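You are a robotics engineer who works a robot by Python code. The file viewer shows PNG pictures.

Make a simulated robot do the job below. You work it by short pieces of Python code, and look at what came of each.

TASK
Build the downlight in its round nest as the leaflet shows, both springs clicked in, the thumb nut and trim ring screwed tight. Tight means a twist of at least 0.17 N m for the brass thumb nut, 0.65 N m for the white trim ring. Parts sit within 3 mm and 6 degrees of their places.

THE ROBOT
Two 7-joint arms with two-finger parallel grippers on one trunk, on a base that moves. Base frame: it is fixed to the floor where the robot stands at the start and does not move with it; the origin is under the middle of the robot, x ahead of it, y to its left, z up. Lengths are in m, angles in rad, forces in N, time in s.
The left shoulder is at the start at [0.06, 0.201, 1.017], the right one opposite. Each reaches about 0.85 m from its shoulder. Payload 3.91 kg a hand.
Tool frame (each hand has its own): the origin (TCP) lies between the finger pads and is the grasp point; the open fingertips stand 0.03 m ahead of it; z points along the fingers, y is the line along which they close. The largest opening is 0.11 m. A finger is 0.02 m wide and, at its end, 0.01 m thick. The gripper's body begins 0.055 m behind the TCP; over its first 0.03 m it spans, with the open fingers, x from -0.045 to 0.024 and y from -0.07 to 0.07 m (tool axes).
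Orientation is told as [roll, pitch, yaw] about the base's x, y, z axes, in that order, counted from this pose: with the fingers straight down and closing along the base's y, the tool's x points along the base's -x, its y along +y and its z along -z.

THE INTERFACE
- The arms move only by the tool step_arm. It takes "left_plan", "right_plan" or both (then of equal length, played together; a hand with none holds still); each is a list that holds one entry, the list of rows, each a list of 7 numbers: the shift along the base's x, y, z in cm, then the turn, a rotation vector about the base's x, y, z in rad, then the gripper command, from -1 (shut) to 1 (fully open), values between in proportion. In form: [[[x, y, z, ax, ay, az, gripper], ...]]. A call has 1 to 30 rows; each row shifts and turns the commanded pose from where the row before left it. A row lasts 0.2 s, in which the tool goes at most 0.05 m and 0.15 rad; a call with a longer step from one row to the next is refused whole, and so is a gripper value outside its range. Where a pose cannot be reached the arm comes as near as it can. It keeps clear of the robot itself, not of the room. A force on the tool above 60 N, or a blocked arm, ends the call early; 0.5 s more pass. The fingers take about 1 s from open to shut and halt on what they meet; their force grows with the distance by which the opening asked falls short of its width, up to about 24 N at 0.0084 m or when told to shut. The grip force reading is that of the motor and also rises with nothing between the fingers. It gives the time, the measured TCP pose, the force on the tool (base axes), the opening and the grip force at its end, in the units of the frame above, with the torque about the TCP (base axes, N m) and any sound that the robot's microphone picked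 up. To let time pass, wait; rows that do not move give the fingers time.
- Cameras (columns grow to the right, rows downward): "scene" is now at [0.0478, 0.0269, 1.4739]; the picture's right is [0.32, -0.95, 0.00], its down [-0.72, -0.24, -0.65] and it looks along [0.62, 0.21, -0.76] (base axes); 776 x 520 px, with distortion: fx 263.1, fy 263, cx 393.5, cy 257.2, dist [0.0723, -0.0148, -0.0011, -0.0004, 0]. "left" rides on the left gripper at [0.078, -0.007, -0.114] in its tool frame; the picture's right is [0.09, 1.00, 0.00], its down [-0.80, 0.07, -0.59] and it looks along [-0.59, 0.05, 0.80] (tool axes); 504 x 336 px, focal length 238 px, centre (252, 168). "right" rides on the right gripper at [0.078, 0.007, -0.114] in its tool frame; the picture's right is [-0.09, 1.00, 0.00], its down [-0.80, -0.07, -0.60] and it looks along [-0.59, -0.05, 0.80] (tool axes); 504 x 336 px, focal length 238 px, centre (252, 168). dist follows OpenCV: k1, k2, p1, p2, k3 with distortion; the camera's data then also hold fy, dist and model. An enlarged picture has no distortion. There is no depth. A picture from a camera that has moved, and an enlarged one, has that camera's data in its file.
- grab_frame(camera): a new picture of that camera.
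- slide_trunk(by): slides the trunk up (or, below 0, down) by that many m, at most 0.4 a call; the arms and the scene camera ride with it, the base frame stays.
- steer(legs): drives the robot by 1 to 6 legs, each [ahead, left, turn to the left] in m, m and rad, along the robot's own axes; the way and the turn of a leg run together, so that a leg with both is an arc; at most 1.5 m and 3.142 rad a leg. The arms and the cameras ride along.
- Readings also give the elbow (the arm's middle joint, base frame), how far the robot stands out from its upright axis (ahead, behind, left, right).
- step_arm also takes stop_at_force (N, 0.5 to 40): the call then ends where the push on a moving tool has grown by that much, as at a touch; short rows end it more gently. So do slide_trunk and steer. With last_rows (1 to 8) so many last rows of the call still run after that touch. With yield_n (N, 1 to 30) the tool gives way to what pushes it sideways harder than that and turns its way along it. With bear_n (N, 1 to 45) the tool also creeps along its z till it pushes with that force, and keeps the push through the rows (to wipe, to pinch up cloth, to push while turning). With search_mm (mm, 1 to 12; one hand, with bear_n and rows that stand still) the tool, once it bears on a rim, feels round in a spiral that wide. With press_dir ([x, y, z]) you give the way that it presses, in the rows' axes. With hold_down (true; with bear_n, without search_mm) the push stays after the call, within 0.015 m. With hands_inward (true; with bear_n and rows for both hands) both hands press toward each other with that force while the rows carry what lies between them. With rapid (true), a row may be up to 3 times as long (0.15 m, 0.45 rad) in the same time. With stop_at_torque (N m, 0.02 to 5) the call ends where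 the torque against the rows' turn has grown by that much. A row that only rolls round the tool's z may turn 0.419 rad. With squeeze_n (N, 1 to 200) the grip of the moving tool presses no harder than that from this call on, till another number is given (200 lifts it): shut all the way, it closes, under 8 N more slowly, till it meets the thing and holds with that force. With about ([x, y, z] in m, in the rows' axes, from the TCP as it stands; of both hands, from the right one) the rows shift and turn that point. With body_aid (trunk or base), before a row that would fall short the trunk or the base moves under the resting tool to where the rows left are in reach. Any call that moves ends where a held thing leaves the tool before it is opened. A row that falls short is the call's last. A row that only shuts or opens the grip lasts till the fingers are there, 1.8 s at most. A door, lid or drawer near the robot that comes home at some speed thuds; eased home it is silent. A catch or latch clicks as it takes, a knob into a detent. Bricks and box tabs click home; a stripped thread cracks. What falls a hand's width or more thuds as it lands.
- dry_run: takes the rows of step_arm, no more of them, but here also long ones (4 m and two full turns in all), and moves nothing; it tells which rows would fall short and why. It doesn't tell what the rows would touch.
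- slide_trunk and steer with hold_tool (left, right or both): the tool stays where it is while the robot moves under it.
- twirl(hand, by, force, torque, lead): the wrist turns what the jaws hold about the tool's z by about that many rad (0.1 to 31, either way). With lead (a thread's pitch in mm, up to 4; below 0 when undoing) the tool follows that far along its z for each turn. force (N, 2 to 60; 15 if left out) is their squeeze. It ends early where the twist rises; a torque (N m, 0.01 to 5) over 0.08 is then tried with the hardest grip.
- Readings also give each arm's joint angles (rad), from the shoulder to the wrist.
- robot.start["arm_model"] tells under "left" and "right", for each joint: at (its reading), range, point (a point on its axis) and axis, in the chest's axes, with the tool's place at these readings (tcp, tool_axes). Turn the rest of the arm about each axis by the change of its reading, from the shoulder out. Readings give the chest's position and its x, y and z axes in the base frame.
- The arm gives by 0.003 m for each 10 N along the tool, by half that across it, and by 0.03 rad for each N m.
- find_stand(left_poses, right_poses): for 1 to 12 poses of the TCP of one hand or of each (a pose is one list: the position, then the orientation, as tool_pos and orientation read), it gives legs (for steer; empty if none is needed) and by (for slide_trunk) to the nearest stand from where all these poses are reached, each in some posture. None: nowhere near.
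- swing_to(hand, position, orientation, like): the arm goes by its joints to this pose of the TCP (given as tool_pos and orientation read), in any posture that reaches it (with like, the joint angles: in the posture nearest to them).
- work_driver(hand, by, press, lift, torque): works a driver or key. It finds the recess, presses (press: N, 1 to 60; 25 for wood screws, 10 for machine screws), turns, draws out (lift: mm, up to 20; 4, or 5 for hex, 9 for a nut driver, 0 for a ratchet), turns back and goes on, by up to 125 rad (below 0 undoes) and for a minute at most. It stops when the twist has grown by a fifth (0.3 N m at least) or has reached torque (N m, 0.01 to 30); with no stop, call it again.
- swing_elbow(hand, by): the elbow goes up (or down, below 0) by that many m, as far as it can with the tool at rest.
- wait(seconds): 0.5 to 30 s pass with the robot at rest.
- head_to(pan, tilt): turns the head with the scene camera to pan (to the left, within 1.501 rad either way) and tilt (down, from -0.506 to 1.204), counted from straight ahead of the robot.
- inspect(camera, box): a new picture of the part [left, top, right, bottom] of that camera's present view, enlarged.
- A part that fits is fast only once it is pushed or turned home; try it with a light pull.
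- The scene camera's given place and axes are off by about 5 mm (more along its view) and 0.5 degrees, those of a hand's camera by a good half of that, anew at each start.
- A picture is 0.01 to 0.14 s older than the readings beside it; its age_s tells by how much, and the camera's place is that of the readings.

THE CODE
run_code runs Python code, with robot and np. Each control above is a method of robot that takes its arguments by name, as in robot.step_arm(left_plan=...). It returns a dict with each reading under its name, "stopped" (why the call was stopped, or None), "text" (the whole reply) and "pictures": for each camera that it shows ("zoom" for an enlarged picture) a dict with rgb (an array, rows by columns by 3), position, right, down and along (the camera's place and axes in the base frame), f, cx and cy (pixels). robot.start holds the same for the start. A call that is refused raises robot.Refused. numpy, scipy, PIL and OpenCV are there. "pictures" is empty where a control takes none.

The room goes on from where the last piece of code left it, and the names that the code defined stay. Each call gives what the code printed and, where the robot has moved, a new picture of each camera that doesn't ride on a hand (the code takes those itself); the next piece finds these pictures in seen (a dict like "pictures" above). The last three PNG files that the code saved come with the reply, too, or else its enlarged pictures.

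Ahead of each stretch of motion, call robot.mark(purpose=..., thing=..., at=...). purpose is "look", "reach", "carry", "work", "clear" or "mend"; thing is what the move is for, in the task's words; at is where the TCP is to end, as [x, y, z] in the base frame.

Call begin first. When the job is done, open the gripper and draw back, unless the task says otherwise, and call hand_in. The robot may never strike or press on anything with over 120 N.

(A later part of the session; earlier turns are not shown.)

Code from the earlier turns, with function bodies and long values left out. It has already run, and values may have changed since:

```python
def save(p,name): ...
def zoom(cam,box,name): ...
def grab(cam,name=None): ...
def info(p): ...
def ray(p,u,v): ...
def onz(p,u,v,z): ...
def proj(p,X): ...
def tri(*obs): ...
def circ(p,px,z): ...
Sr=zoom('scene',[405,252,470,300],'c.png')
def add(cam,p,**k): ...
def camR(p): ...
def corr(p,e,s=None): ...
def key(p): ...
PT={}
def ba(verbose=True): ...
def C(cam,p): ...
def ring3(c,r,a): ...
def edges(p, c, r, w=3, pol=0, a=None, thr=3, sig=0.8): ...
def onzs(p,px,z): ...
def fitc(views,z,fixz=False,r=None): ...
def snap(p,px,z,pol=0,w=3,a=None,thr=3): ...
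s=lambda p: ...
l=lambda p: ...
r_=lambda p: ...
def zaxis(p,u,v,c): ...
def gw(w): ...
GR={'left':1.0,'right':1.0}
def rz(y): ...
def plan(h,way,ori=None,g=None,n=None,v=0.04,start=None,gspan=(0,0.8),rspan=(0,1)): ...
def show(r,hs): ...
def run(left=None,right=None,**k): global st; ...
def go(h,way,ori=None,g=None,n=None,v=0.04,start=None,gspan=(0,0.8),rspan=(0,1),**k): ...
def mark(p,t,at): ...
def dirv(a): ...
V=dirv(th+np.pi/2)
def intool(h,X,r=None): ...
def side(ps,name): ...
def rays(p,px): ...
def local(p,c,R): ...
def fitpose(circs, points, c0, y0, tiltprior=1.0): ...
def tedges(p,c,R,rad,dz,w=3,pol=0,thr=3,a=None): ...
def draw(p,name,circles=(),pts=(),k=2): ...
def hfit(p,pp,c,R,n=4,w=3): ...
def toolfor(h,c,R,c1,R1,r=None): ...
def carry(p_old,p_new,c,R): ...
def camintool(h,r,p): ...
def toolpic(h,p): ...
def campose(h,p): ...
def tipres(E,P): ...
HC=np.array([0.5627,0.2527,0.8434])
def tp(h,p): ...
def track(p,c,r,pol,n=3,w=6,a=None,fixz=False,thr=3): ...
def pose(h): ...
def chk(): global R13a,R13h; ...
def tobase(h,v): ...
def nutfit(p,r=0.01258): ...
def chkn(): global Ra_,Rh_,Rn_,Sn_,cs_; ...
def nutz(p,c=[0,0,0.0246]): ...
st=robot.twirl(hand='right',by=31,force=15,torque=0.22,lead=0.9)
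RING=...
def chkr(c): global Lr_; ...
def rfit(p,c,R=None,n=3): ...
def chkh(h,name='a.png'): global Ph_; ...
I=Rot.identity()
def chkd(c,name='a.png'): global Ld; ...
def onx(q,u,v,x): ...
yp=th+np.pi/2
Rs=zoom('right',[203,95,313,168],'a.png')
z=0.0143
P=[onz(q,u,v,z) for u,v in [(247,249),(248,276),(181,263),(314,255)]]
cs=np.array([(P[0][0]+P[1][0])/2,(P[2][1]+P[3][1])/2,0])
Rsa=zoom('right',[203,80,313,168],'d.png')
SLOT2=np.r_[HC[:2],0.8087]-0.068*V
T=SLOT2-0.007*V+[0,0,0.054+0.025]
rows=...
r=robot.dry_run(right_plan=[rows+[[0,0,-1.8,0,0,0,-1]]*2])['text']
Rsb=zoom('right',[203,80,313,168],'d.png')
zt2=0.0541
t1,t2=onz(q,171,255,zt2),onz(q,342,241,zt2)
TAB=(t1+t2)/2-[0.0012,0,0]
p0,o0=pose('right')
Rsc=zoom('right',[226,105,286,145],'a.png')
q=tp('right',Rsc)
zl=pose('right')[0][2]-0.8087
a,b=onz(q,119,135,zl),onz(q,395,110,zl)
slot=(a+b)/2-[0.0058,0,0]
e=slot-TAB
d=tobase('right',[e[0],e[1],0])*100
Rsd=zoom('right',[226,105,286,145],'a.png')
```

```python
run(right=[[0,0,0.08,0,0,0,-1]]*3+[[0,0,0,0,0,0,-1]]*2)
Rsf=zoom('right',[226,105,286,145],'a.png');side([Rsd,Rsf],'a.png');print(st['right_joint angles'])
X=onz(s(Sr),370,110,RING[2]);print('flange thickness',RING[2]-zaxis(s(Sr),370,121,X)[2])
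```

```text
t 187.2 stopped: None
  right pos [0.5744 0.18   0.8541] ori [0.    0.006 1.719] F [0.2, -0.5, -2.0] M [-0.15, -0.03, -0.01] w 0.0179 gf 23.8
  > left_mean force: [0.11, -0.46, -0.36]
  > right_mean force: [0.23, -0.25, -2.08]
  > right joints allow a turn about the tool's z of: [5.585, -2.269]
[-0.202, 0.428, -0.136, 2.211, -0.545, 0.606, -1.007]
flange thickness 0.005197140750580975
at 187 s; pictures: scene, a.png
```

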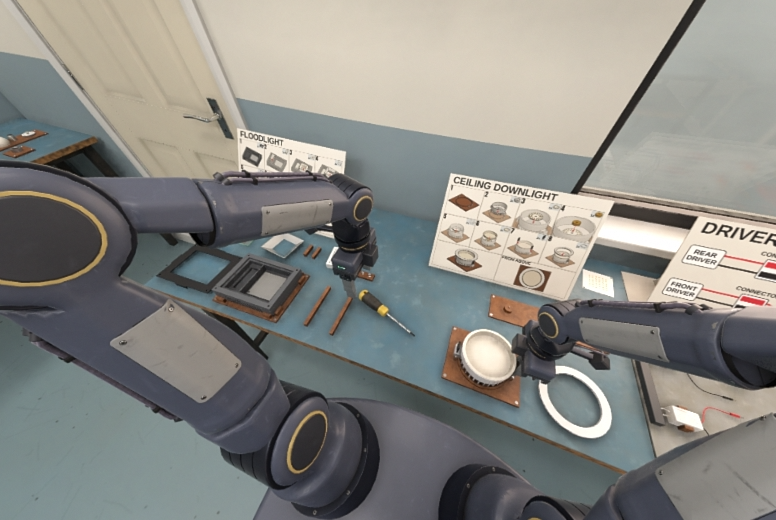

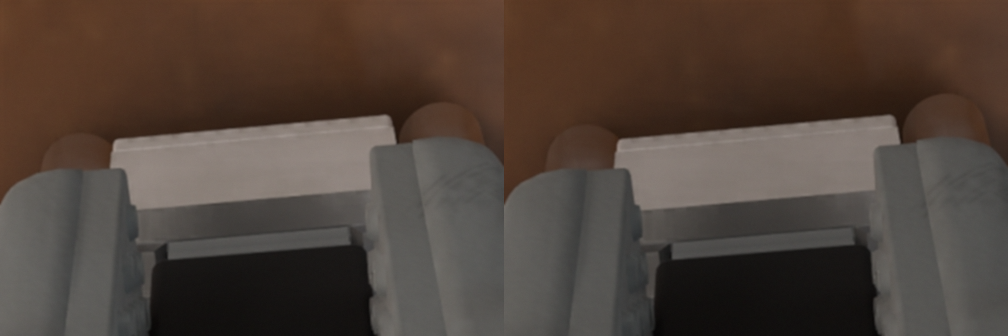

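```python
run(right=[[0,0,-0.12,0,0,0,-1]]*2+[[0,0,0,0,0,0,gw(0.031)]])
T=np.r_[RING[:2],0.838]
mark('reach','white trim ring',[T[0],T[1],0.8155])
p0,o0=pose('right')
go('right',[p0+[0.002,-0.015,0.008],[0.58,0.10,0.865],T+[0,0.006,0.012],T],yp,gw(0.074),v=0.025,start=(p0,o0),gspan=(0.2,0.9))
def chkg(c,name='a.png'):
    global Rg
    Rg=zoom('right',[80,0,430,205],name)
    a=track(tp('right',Rg),np.array(c),0.0553,1,w=5);print('ring in tool',a);return a[0]
cg=chkg(intool('right',RING[:3]));print(intool('right',RING[:3]))
S31=zoom('scene',[445,325,530,390],'b.png');Rz=zoom('right',[205,0,295,60],'c.png')
print('diffuser',track(s(S31),HC+[0,0,0.0022],0.0548,1,w=8,fixz=True))
```

```text
t 188.3 stopped: None
  right pos [0.5741 0.1806 0.8521] ori [0.001 0.002 1.719] F [0.5, -0.2, -0.9] M [-0.02, -0.01, 0.01] w 0.031 gf 0.0
  > right joints allow a turn about the tool's z of: [5.585, -2.269]
t 190.5 stopped: None
  right pos [0.5824 0.0503 0.8365] ori [-0.002 -0.003  1.72 ] F [0.3, 0.4, 0.5] M [0.02, 0.0, 0.0] w 0.0751 gf 0.1
  > right joints allow a turn about the tool's z of: [5.934, -1.745]
ring in tool (array([-0.0012, -0.0008,  0.0471]), 0.096, 98)
[-0.0003  0.0004  0.0445]
diffuser (array([0.5629, 0.2523, 0.8456]), 0.011, 120)
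at 191 s; pictures: scene, a.png, b.png, c.png
```

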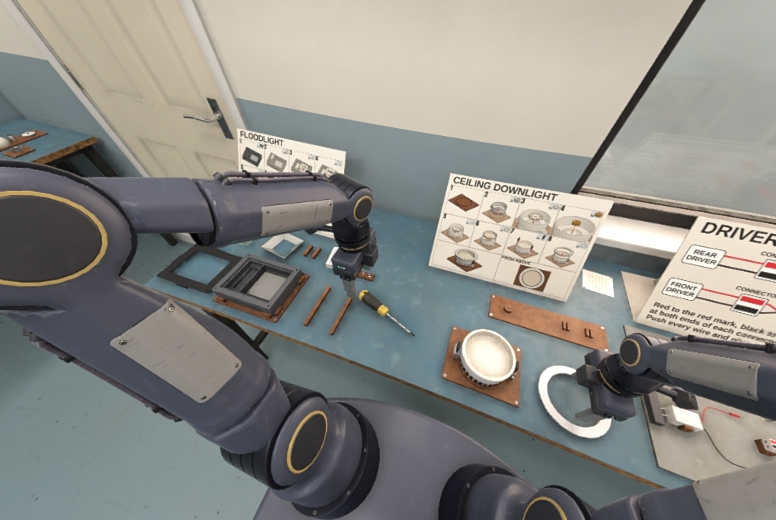

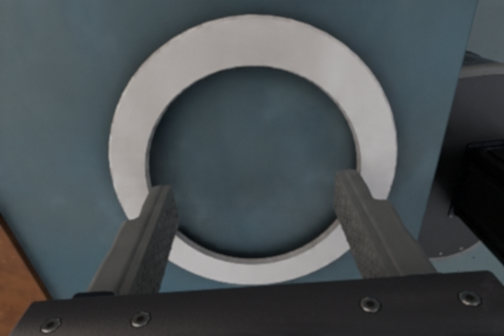

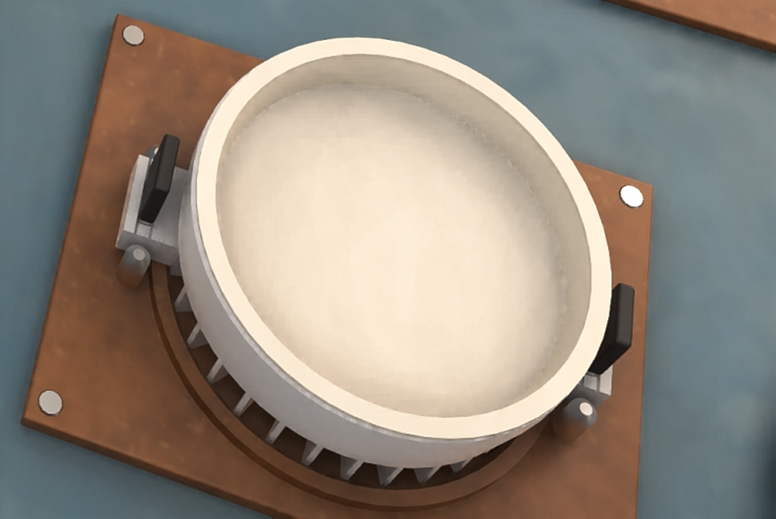

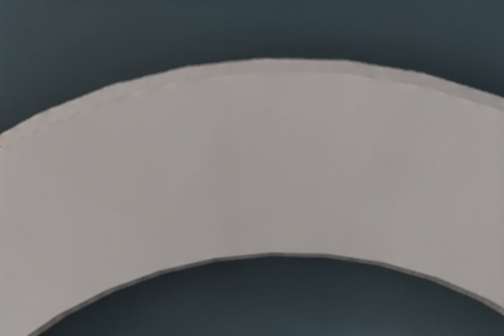

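```python
q=tp('right',Rg)
v=snap(q,[(145.5,165),(361,160),(253,65.5),(253,264),(190,245),(320,238)],0.0445,1,w=2)
print(fitc([v],0.0445,True),fitc([v],0.0445,r=0.055))
vo=snap(q,[(109,150),(397,150),(250,14),(253,284),(150,55),(350,50)],0.0455,-1,w=2);print(fitc([vo],0.046,True))
cg=fitc([v],0.0447,True)[0][:3];RI=fitc([v],0.0447,True)[0][3]
p0,o0=pose('right');d=tobase('right',cg-[0,0,0.0238]);print(d)
assert np.linalg.norm(d[:2])<0.003
go('right',[p0+d],None,gw(0.081),v=0.009,start=(p0,o0))
def chkg(c,name='a.png'):
    global Rg
    Rg=zoom('right',[60,0,450,205],name);q=tp('right',Rg)
    a=track(q,np.array(c)+[0,0,0.0013],0.0728,-1,w=6);b=track(q,a[0]-[0,0,0.0013],0.055,1,w=2,n=1);print('ring in tool',a,b);return b[0]
cg=chkg([0,0,0.0238])
```

```text
(array([ 0.0001, -0.0007,  0.0445,  0.0544]), 0.077) (array([-0.0007, -0.0007,  0.0462,  0.055 ]), 0.078)
(array([-0.0001, -0.0007,  0.046 ,  0.0724]), 0.028)
[ 0.0007  0.0001 -0.0209]
t 191.4 stopped: None
  right pos [0.584  0.0505 0.8175] ori [ 0.    -0.001  1.722] F [-0.1, 0.5, 0.3] M [-0.01, 0.01, 0.0] w 0.08 gf 0.0
  > right joints allow a turn about the tool's z of: [5.934, -1.92]
ring in tool (array([-0.0004,  0.0003,  0.0277]), 0.012, 76) (array([-0.0006,  0.0004,  0.0271]), 0.081, 91)
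at 191 s; pictures: scene, a.png
```

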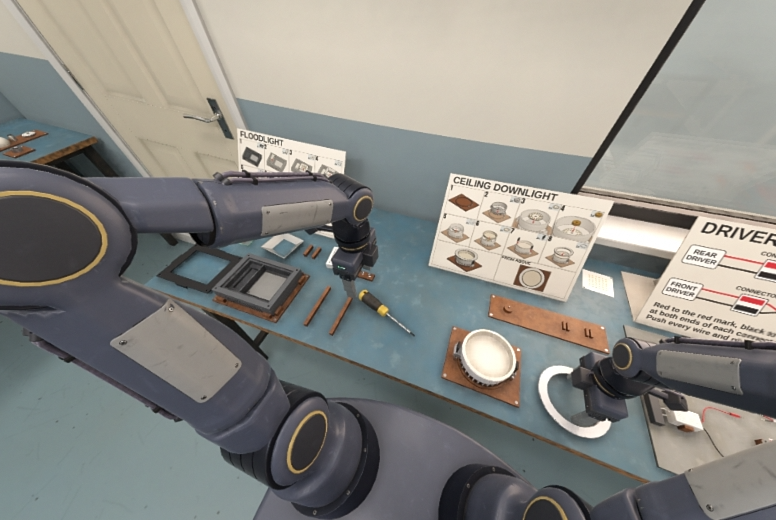

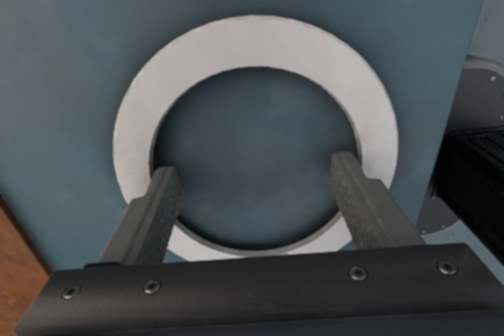

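```python
g=GR['right']
run(right=[[0,0,-0.25,0,0,0,g],[0,0,0,0,0,0,gw(0.099)]])
Ra=Rg;cg=chkg([0,0,0.0245]);side([Ra,Rg],'a.png');S32=zoom('scene',[530,358,640,445],'b.png')
```

```text
t 196.7 stopped: None
  right pos [0.5834 0.0492 0.8144] ori [-0.002 -0.001  1.72 ] F [0.8, 0.3, -0.5] M [0.0, -0.02, -0.02] w 0.0914 gf 0.1
  > right joints allow a turn about the tool's z of: [6.109, -1.92]
ring in tool (array([-0.0006, -0.0001,  0.0241]), 0.007, 76) (array([-0.0008, -0.0001,  0.0234]), 0.077, 80)
at 198 s; pictures: scene, a.png, b.png
```

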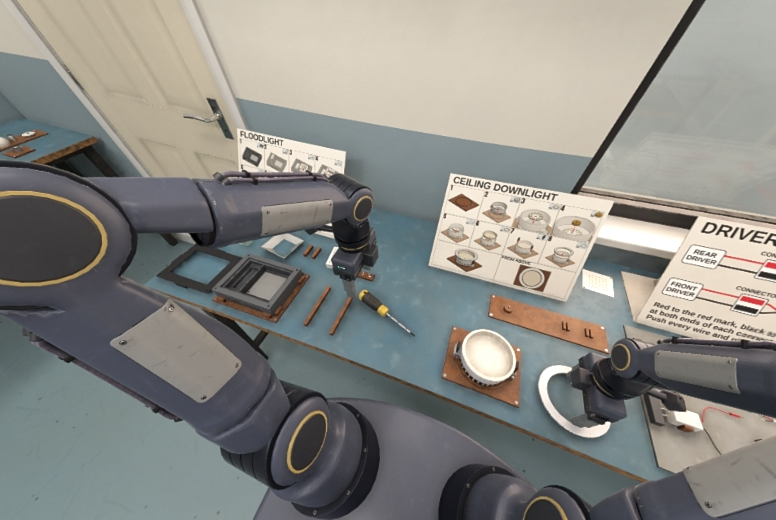

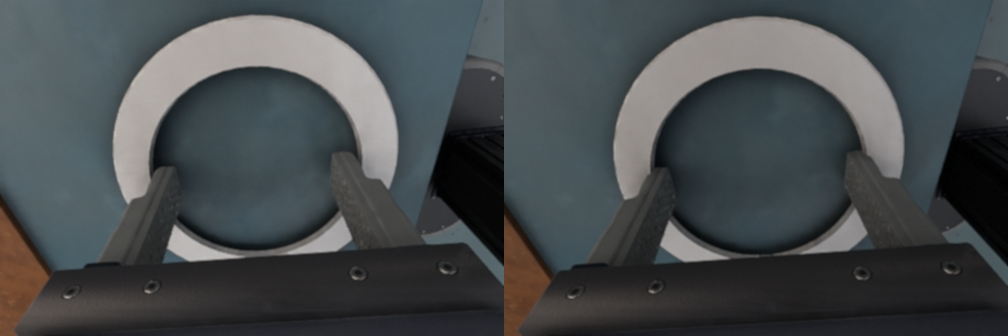

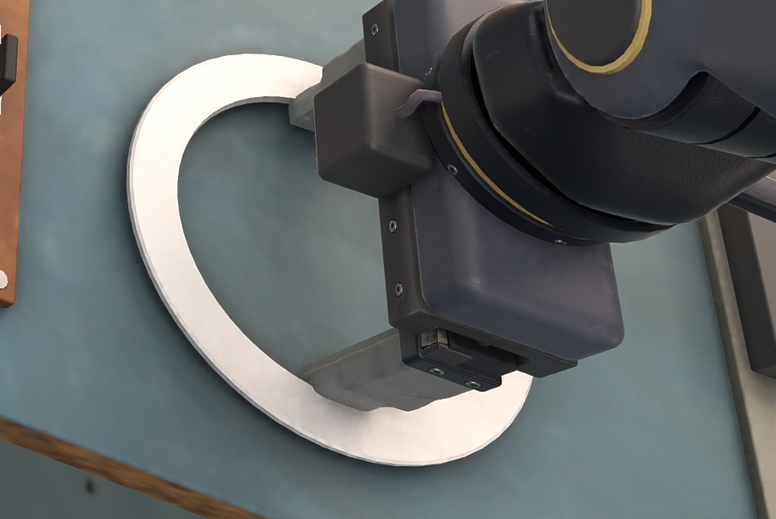

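```python
mark('carry','white trim ring',np.r_[HC[:2],0.877])
g=GR['right']
run(right=[[0,0,z,0,0,0,g] for z in (0.3,0.7,1.0,1.0)])
c2=chkg(cg,'d.png');assert np.linalg.norm(c2-cg)<0.0015
p0,o0=pose('right');y0=3.1
T=np.r_[HC[:2],0.886]
rows=plan('right',[p0+[-0.002,0.022,0.045],[0.572,0.15,0.908],T+[0.002,-0.02,0.016],T],y0,v=0.03,start=(p0,o0))
r=robot.dry_run(right_plan=[rows+[[0,0,-0.1,0,0,-0.4,g]]*11])['text'];print(len(rows),r);assert r.startswith('every')
run(right=rows)
cg=chkg(cg,'d.png');R33=grab('right');side([R33,Rg],'a.png');S33=zoom('scene',[440,318,540,395],'b.png');print(intool('right',HC),st['right_joint angles'])
```

```text
t 200.2 stopped: None
  right pos [0.5851 0.0507 0.8427] ori [0.    0.001 1.722] F [0.3, -0.3, -0.1] M [-0.01, 0.0, 0.01] w 0.0914 gf 0.1
  > right joints allow a turn about the tool's z of: [5.934, -1.745]
ring in tool (array([-0.0006, -0.0001,  0.0241]), 0.013, 76) (array([-0.0007, -0.0001,  0.0233]), 0.084, 78)
13 every row is in reach
t 205.0 stopped: None
  right pos [0.5601 0.2511 0.8863] ori [-0.007  0.002  3.098] F [0.4, 0.4, -0.8] M [-0.01, 0.03, 0.01] w 0.0914 gf 0.0
  > right joints allow a turn about the tool's z of: [6.283, -1.396]
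ring in tool (array([-0.0006,  0.    ,  0.0242]), 0.02, 77) (array([-0.0007, -0.0001,  0.0232]), 0.114, 81)
[ 0.0024 -0.0014  0.0429] [-0.147, 0.44, 0.234, 2.157, -0.618, 0.782, -2.073]
at 207 s; pictures: scene, d.png, a.png, b.png
```

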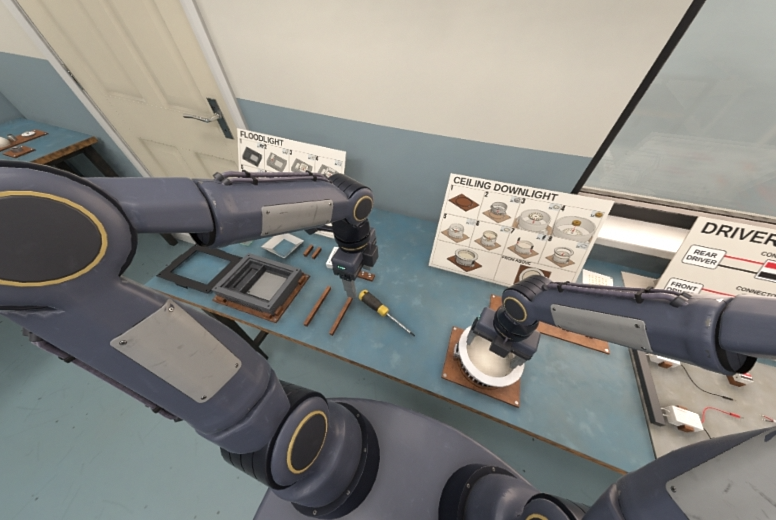

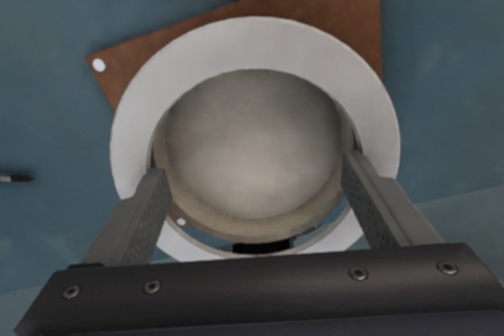

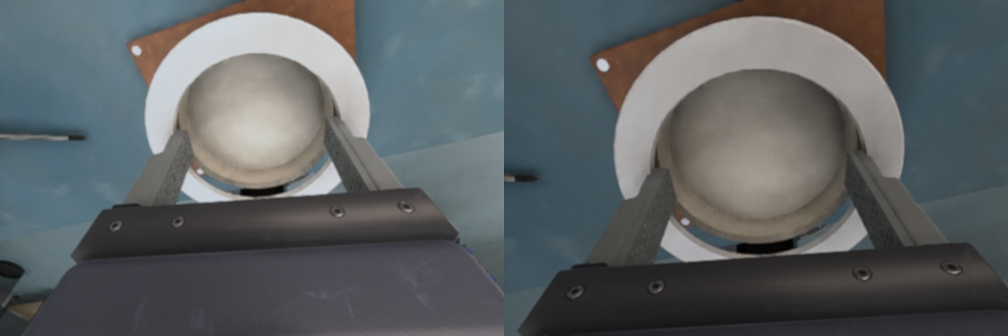

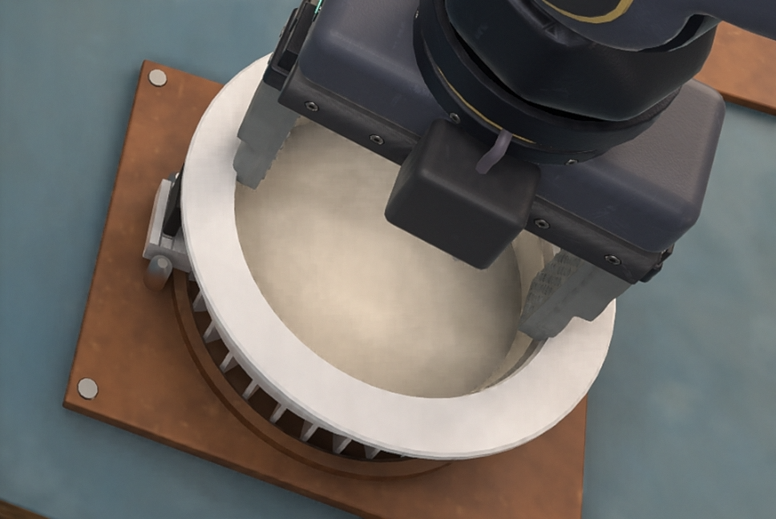

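```python
Rz=zoom('right',[175,100,340,210],'a.png');q=tp('right',Rz)
p0,o0=pose('right');print(p0,o0.as_euler('xyz'))
ch=intool('right',HC+[0,0,0.0022])
print(ch,track(q,ch,0.0607,-1,w=6,a=np.linspace(np.pi-1.0,np.pi+1.0,60),fixz=True))
for k,(u,v) in dict(FL=(98.5,65),NL=(181,222)).items():
    X=intool('right',PT[k]);print(k,onz(tp('right',Rg),u,v,X[2])-X)
print('ring by scene',track(s(S33),p0-[0,0,0.0228],0.055,0,w=6,a=np.linspace(1.8,4.2,60),fixz=True))
for k,(u,v) in dict(FL=(157.5,77),NL=(87,388.5)).items(): print(k,onz(s(S33),u,v,PT[k][2])-PT[k])
draw(q,'a.png',[(ch,I,0.0605,0),(ch,I,0.0548,0)])
```

```text
[0.5604 0.2506 0.8862] [-0.0073  0.0022  3.098 ]
[ 0.0024 -0.0014  0.0407] (array([ 0.0044, -0.0001,  0.0407]), 0.097, 30)
FL [ 0.0009  0.0011 -0.    ]
NL [0.001 0.001 0.   ]
ring by scene (array([0.5583, 0.2519, 0.8634]), 0.085, 60)
FL [-0. -0.  0.]
NL [-0.0005  0.0001  0.    ]
at 210 s; pictures: a.png
```

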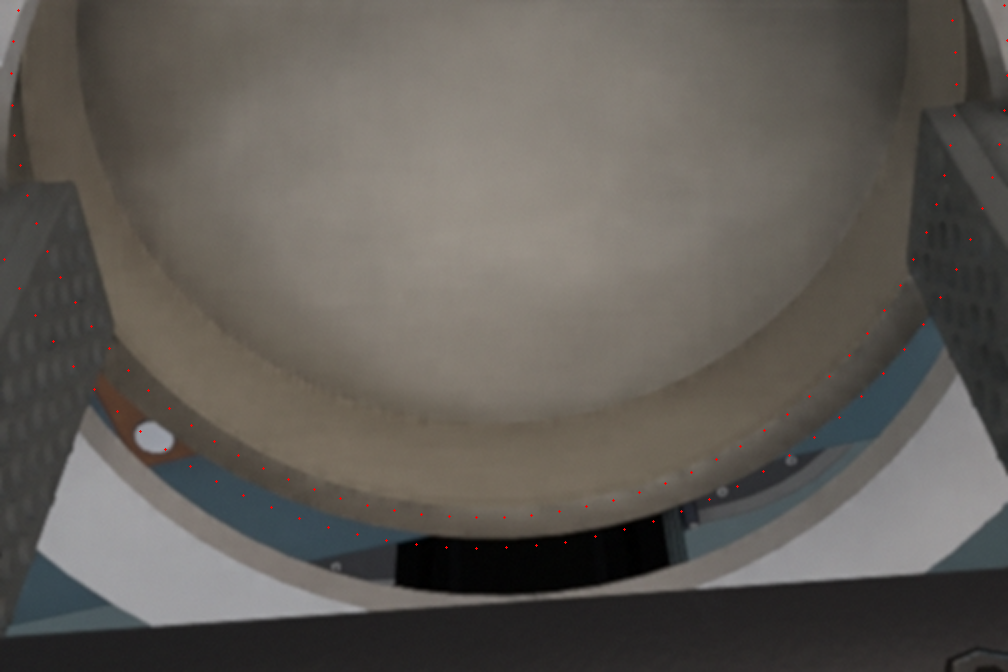

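```python
d=tobase('right',[0.0041,-0.0003,0.0035])
go('right',[p0+d],y0,n=3,start=(p0,o0))
def chkz():
    global Rz,S33
    Rz=zoom('right',[175,100,340,210],'a.png');q=tp('right',Rz)
    p0,o0=pose('right');print(p0,o0.as_euler('xyz'))
    ch=intool('right',HC+[0,0,0.0022]);ch[2]=p0[2]-0.8456
    t=track(q,ch,0.0607,-1,w=7,a=np.linspace(np.pi-1.0,np.pi+1.0,60),fixz=True);print(ch,t)
    S33=zoom('scene',[440,318,540,395],'b.png')
    print('ring by scene',track(s(S33),p0-[0,0,0.0228],0.055,0,w=6,a=np.linspace(1.8,4.2,60),fixz=True))
    draw(q,'a.png',[(t[0],I,0.0605,0),(t[0],I,0.0548,0)])
chkz()
```

```text
t 213.4 stopped: None
  right pos [0.565  0.2528 0.8849] ori [ 0.006 -0.003  3.096] F [-0.2, -0.5, -0.4] M [0.01, -0.04, -0.02] w 0.0914 gf 0.1
  > right joints allow a turn about the tool's z of: [6.283, -1.396]
[0.5651 0.2517 0.8848] [ 0.0063 -0.0031  3.0964]
[-0.0022 -0.      0.0392] (array([-0.0009, -0.0004,  0.0392]), 0.008, 19)
ring by scene (array([0.5623, 0.2527, 0.862 ]), 0.067, 60)
at 215 s; pictures: scene, b.png, a.png
```

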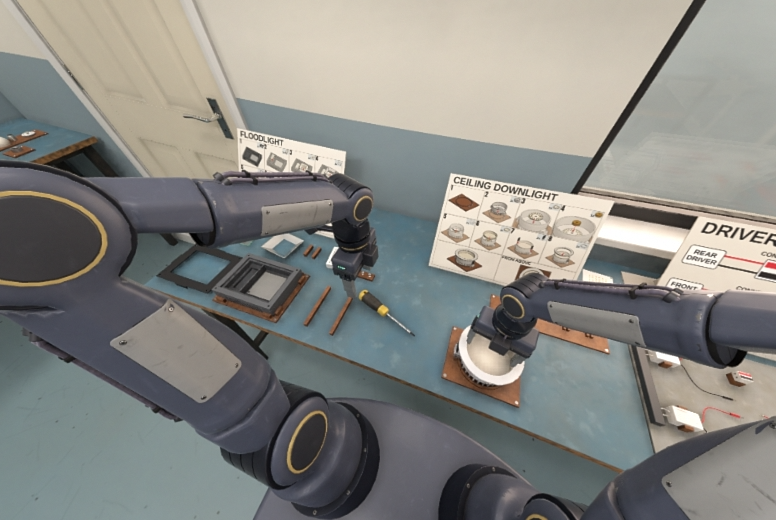

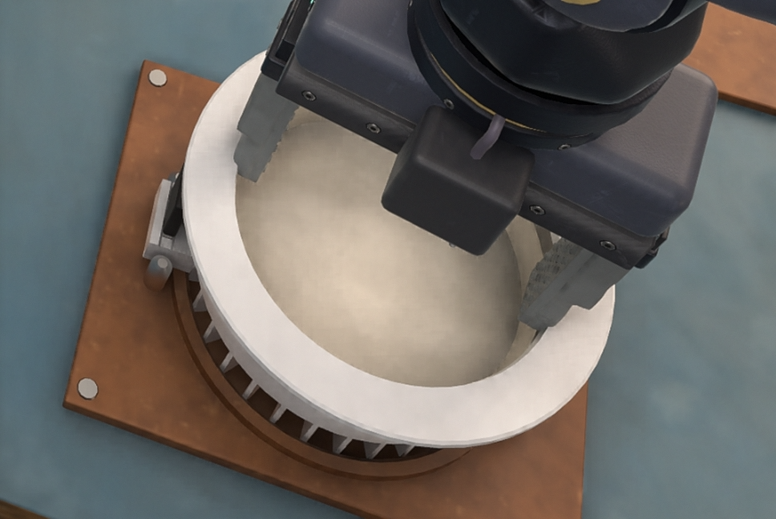

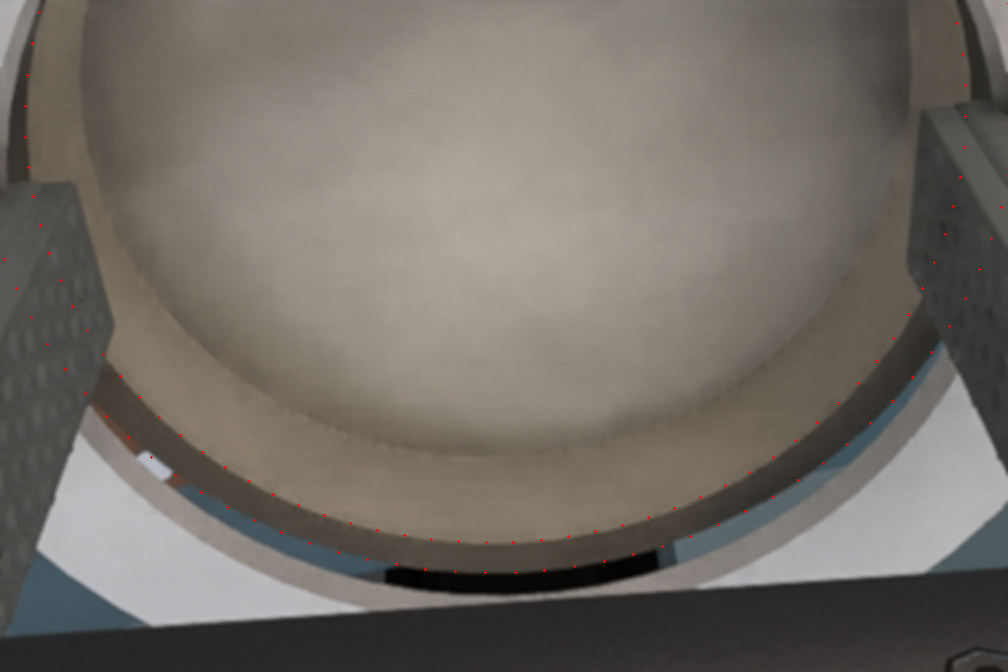

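```python
run(right=[[-0.04,0.03,-0.1,-0.003,0.001,0,g]]+[[0,0,-0.1,0,0,0,g]]*12,stop_at_force=4)
chkz();c2=chkg(cg,'c.png')
```

```text
t 219.7 stopped: stopped in row 9 (right hand): the force on the tool changed by as much as was asked; the commanded pose now lies on the row's line, as far along as the tool got
  right pos [0.5648 0.2523 0.878 ] ori [ 0.005 -0.002  3.098] F [-0.9, -0.2, -1.9] M [0.09, 0.03, 0.0] w 0.0914 gf 0.1
  > right joints allow a turn about the tool's z of: [6.283, -1.396]
  > stopped in row 9 (right hand): the force on the tool changed by as much as was asked; the commanded pose now lies on the row's line, as far along as the tool got
[0.5648 0.2517 0.8775] [ 0.0052 -0.003   3.0984]
[-0.0021 -0.0005  0.0319] (array([ 0.0001, -0.0005,  0.0319]), 0.199, 12)
ring by scene (array([0.5621, 0.2522, 0.8547]), 0.065, 60)
ring in tool (array([-0.0006, -0.    ,  0.0242]), 0.018, 76) (array([-0.0007, -0.0001,  0.0233]), 0.104, 85)
at 223 s; pictures: scene, b.png, a.png, c.png
```

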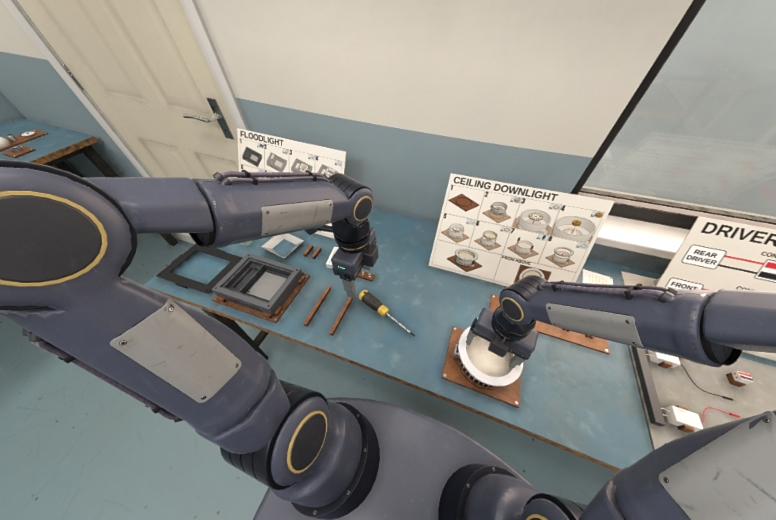

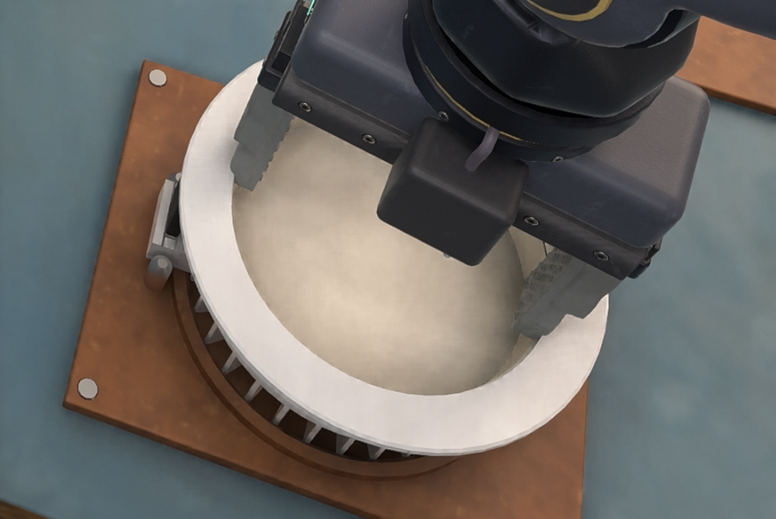

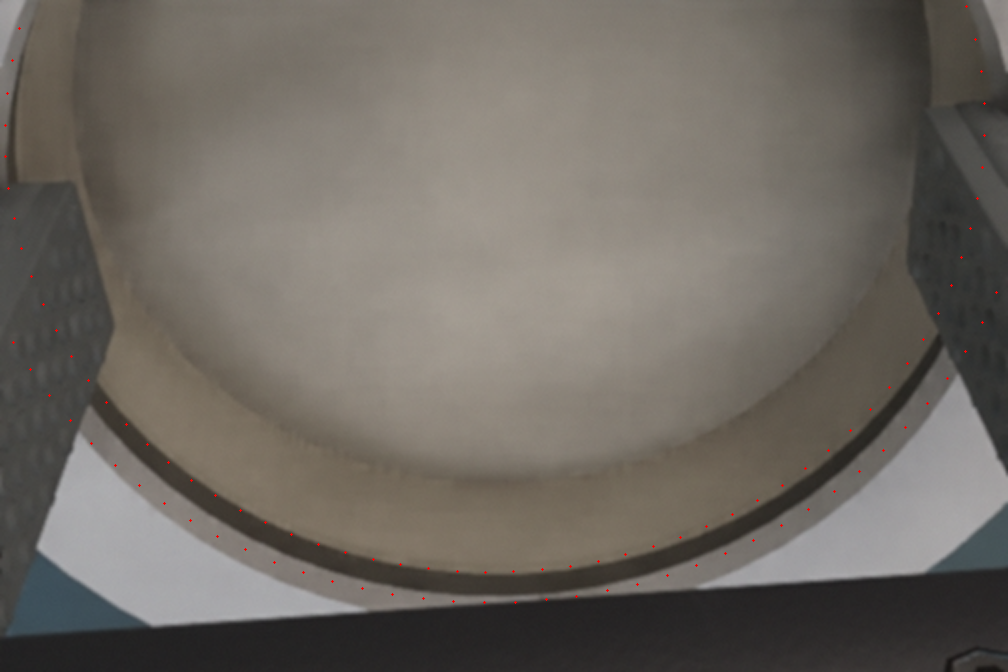

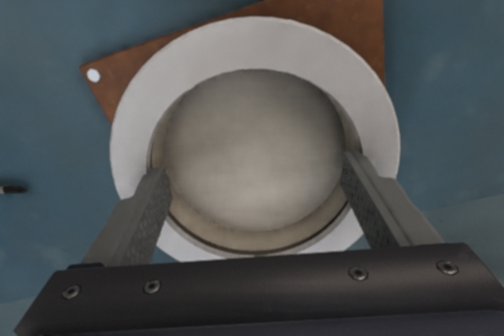

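```python
mark('work','white trim ring',np.r_[HC[:2],0.876])
def gapshot():
    return zoom('right',[225,165,291,209],'d.png')
G0=gapshot()
turn=[0.1,0.2]+[0.27]*14+[0.2,0.1]
run(right=[[0,0,0,0,0,-a,g] for a in turn],bear_n=3,stop_at_torque=0.35)
G1=gapshot();side([G0,G1],'a.png');c2=chkg(cg,'c.png');S34=zoom('scene',[440,318,540,395],'b.png');print(st['right_joint angles'])
```

```text
t 227.8 stopped: stopped in row 16 (right hand): the torque grew by the amount asked; the commanded pose is now the measured one
  right pos [0.5643 0.2538 0.8762] ori [-0.002  0.005 -0.764] F [-1.6, -0.6, 2.0] M [-0.04, 0.01, -0.13] w 0.0913 gf 0.1
  > right joints allow a turn about the tool's z of: [2.793, -5.236]
  > stopped in row 16 (right hand): the torque grew by the amount asked; the commanded pose is now the measured one
ring in tool (array([-0.0005, -0.0002,  0.0244]), 0.095, 75) (array([-0.0006, -0.0002,  0.0234]), 0.039, 84)
[-0.885, 0.565, -0.668, 2.15, 0.01, 0.632, 1.203]
at 230 s; pictures: scene, a.png, c.png, b.png
```

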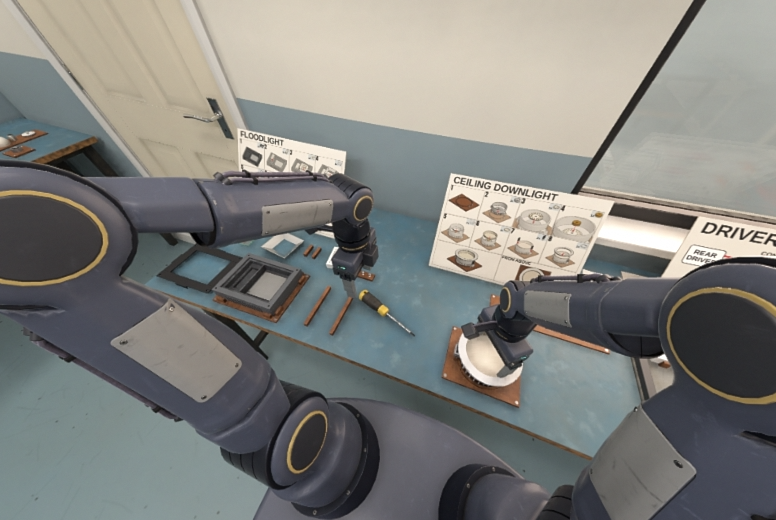

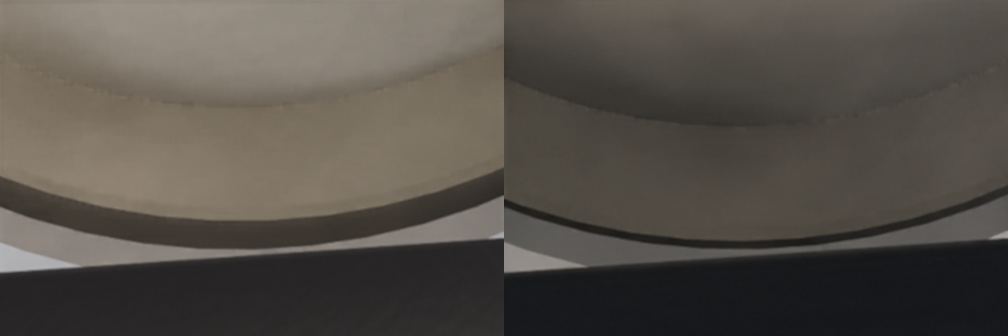

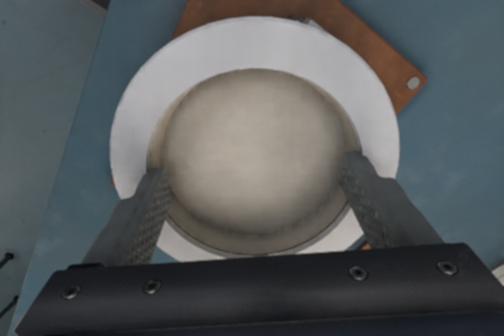

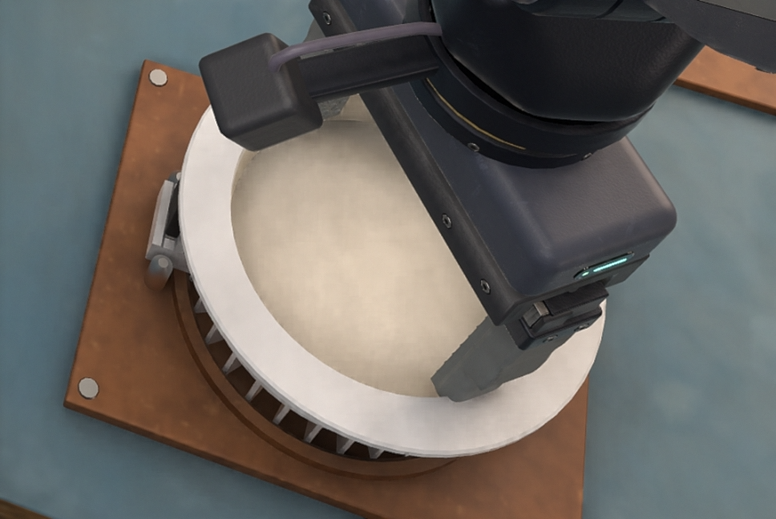

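```python
gc=gw(0.080)
run(right=[[0,0,0,0,0,0,gc]])
p0,o0=pose('right')
back=np.array([0.2]+[0.385]*9+[0.2]);n=len(back)
rows=[[0,0,0.32/3 if i<3 else 0,0,0,a,gc] for i,a in enumerate(back)]
run(right=rows)
G2=gapshot();side([G0,G2],'a.png');c2=chkg(cg+[0,0,0.003],'c.png');S34=zoom('scene',[440,318,540,395],'b.png');print(st['right_joint angles'],pose('right')[0])
```

```text
t 232.9 stopped: None
  right pos [0.5631 0.2527 0.8761] ori [-0.002  0.005 -0.762] F [-1.2, -0.5, 0.5] M [-0.02, 0.0, 0.0] w 0.0811 gf 0.0
  > left_mean force: [-0.13, 0.24, 0.01]
  > right_mean force: [-0.92, 0.04, 0.34]
  > right joints allow a turn about the tool's z of: [2.793, -5.236]
t 235.5 stopped: None
  right pos [0.5627 0.253  0.879 ] ori [-0.001  0.     3.108] F [-0.4, 0.0, 0.1] M [-0.01, 0.06, 0.01] w 0.0811 gf 0.1
  > right joints allow a turn about the tool's z of: [6.283, -1.396]
ring in tool (array([0.0006, 0.0005, 0.028 ]), 0.089, 79) (array([0.0006, 0.0004, 0.0269]), 0.083, 96)
[-0.126, 0.469, 0.25, 2.15, -0.651, 0.778, -2.058] [0.5623 0.2519 0.8789]
at 236 s; pictures: scene, a.png, c.png, b.png
```

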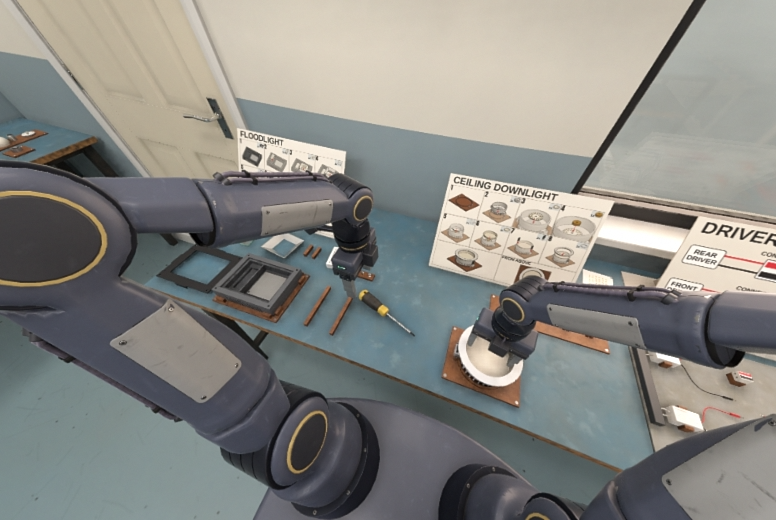

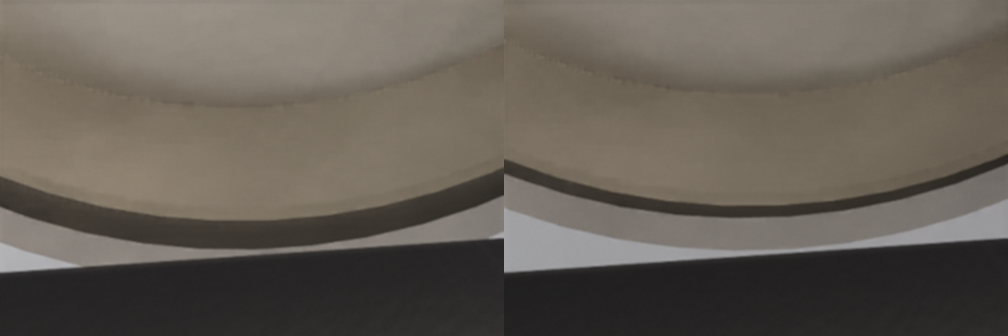

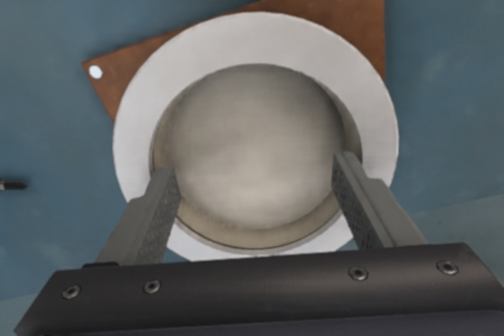

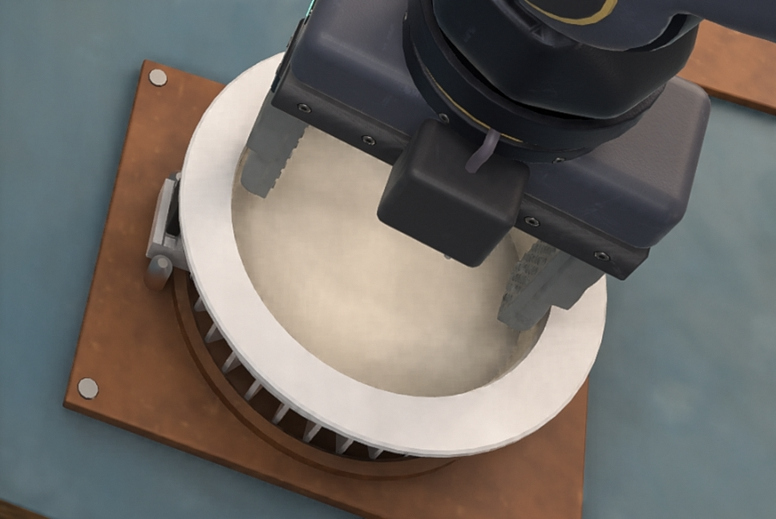

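```python
d=tobase('right',[0.0008,0.0004,0.0007])*100
g=gw(0.101)
run(right=[[*d,0,0,0,gc],[0,0,0,0,0,0,g]])
G3=gapshot();side([G2,G3],'a.png');c2=chkg(c2,'c.png')
```

```text
t 240.8 stopped: None
  right pos [0.565  0.2523 0.8773] ori [-0.001 -0.002  3.103] F [0.3, 0.6, -0.4] M [0.01, -0.03, -0.01] w 0.0909 gf 0.1
  > right joints allow a turn about the tool's z of: [6.283, -1.396]
ring in tool (array([-0.0011, -0.0002,  0.027 ]), 0.009, 78) (array([-0.0012, -0.0002,  0.0261]), 0.097, 86)
at 242 s; pictures: scene, d.png, a.png, c.png
```

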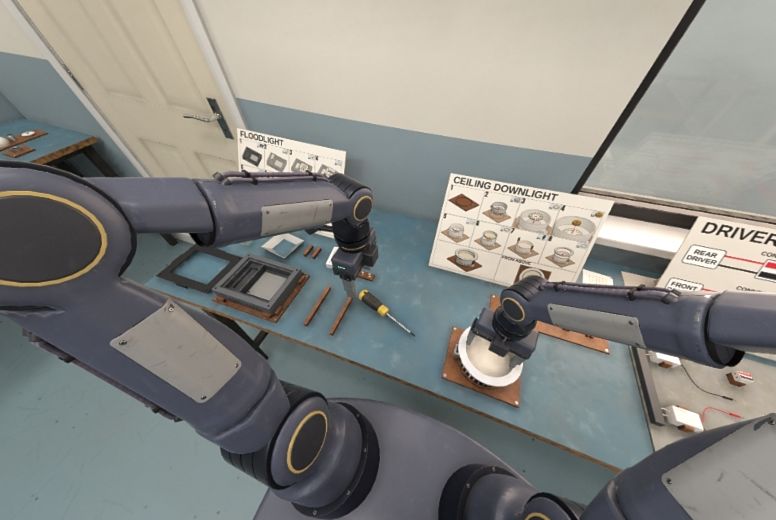

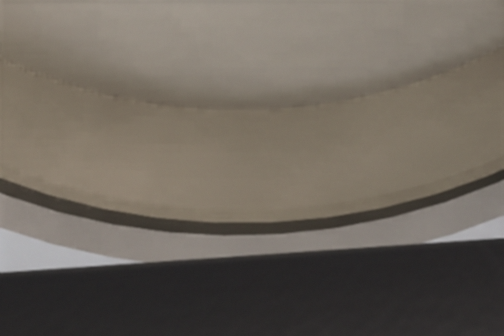

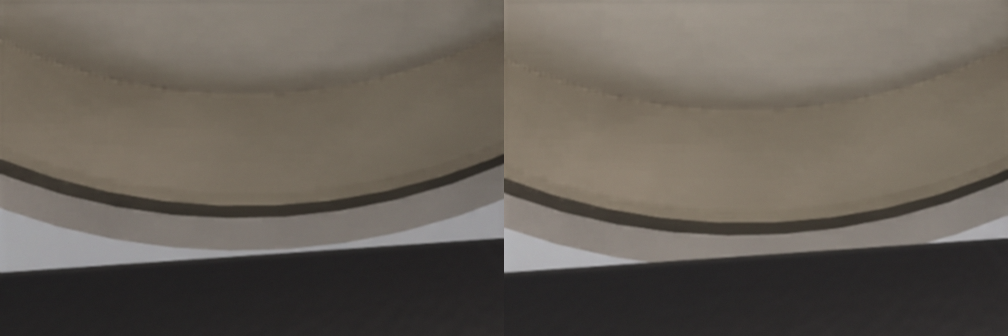

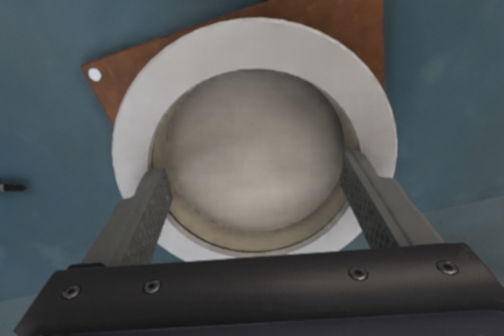

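```python
turn=[0.1]+[0.18]*9+[0.12]*3+[0.07]*17
run(right=[[0,0,0,0,0,-a,g] for a in turn],bear_n=2,stop_at_torque=0.3)
G4=gapshot();side([G3,G4],'a.png');c2=chkg(c2,'c.png');S34=zoom('scene',[440,318,540,395],'b.png');print(st['right_joint angles'],pose('right')[0])
```

```text
t 250.9 stopped: None
  right pos [0.5626 0.2518 0.8779] ori [ 0.001  0.01  -0.168] F [-4.7, -0.2, -1.4] M [0.03, 0.31, 0.09] w 0.091 gf 0.0
  > right joints allow a turn about the tool's z of: [3.491, -4.712]
ring in tool (array([-0.0011, -0.0002,  0.0271]), 0.081, 78) (array([-0.0011, -0.0002,  0.0262]), 0.088, 87)
[-0.733, 0.511, -0.482, 2.147, -0.162, 0.653, 0.764] [0.5623 0.2515 0.8778]
at 254 s; pictures: scene, a.png, c.png, b.png
```

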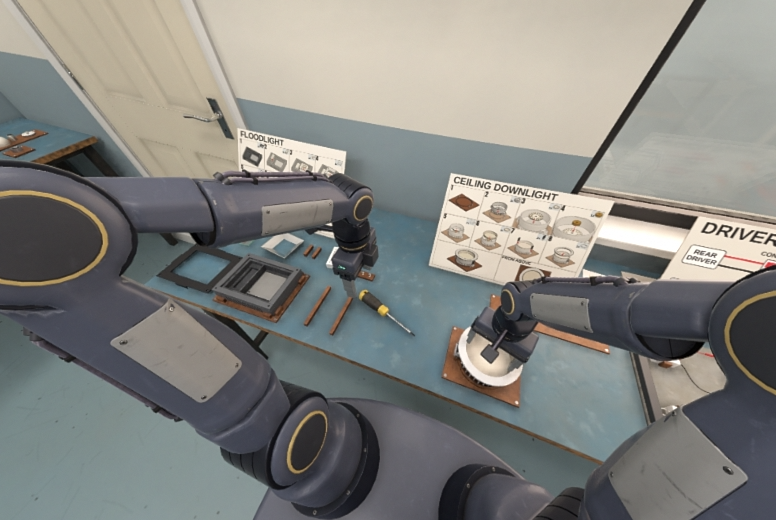

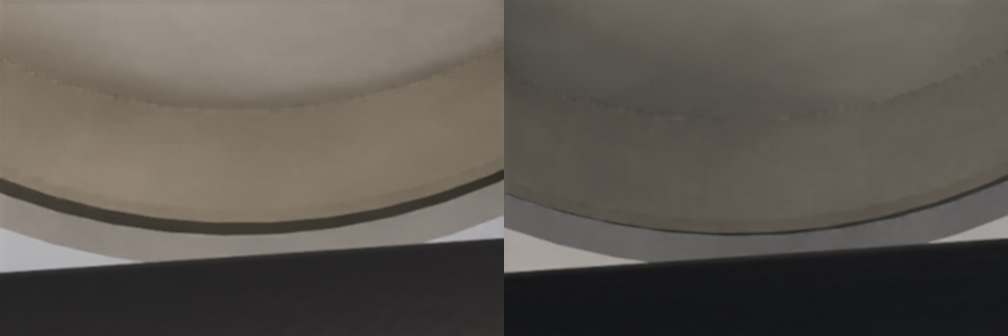

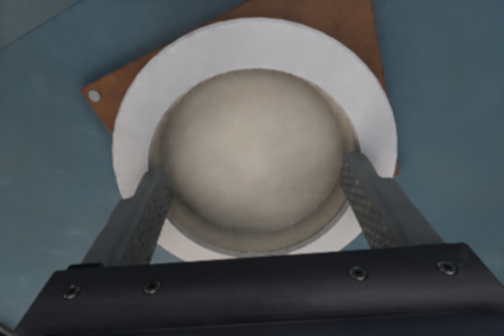

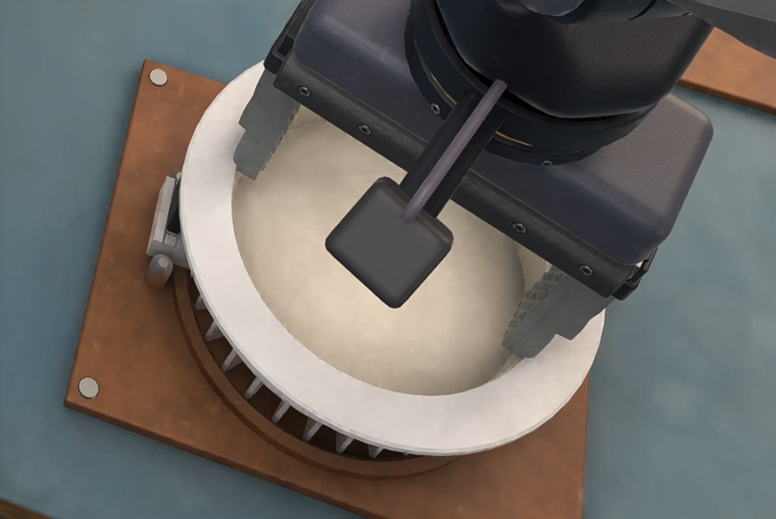

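```python
rows=[[-0.05,0,-0.08,0,0,-0.03,g]]*3+[[0,0,-0.002,0,0,-0.05,g]]*24
run(right=rows,stop_at_torque=0.3)
G5=gapshot();side([G4,G5],'a.png');c2=chkg(c2,'c.png');S34=zoom('scene',[440,318,540,395],'b.png');print(st['right_joint angles'],pose('right')[0])
```

```text
t 261.7 stopped: None
  right pos [0.5634 0.2524 0.8769] ori [ 0.001  0.01  -1.45 ] F [-0.7, 2.5, 3.4] M [-0.01, 0.0, 0.1] w 0.0911 gf 0.2
  > right joints allow a turn about the tool's z of: [2.094, -5.934]
ring in tool (array([-0.0011, -0.0002,  0.027 ]), 0.101, 78) (array([-0.001 , -0.0002,  0.0259]), 0.063, 86)
[-0.993, 0.613, -0.813, 2.155, 0.175, 0.634, 1.733] [0.5633 0.2527 0.8761]
at 265 s; pictures: scene, a.png, c.png, b.png
```

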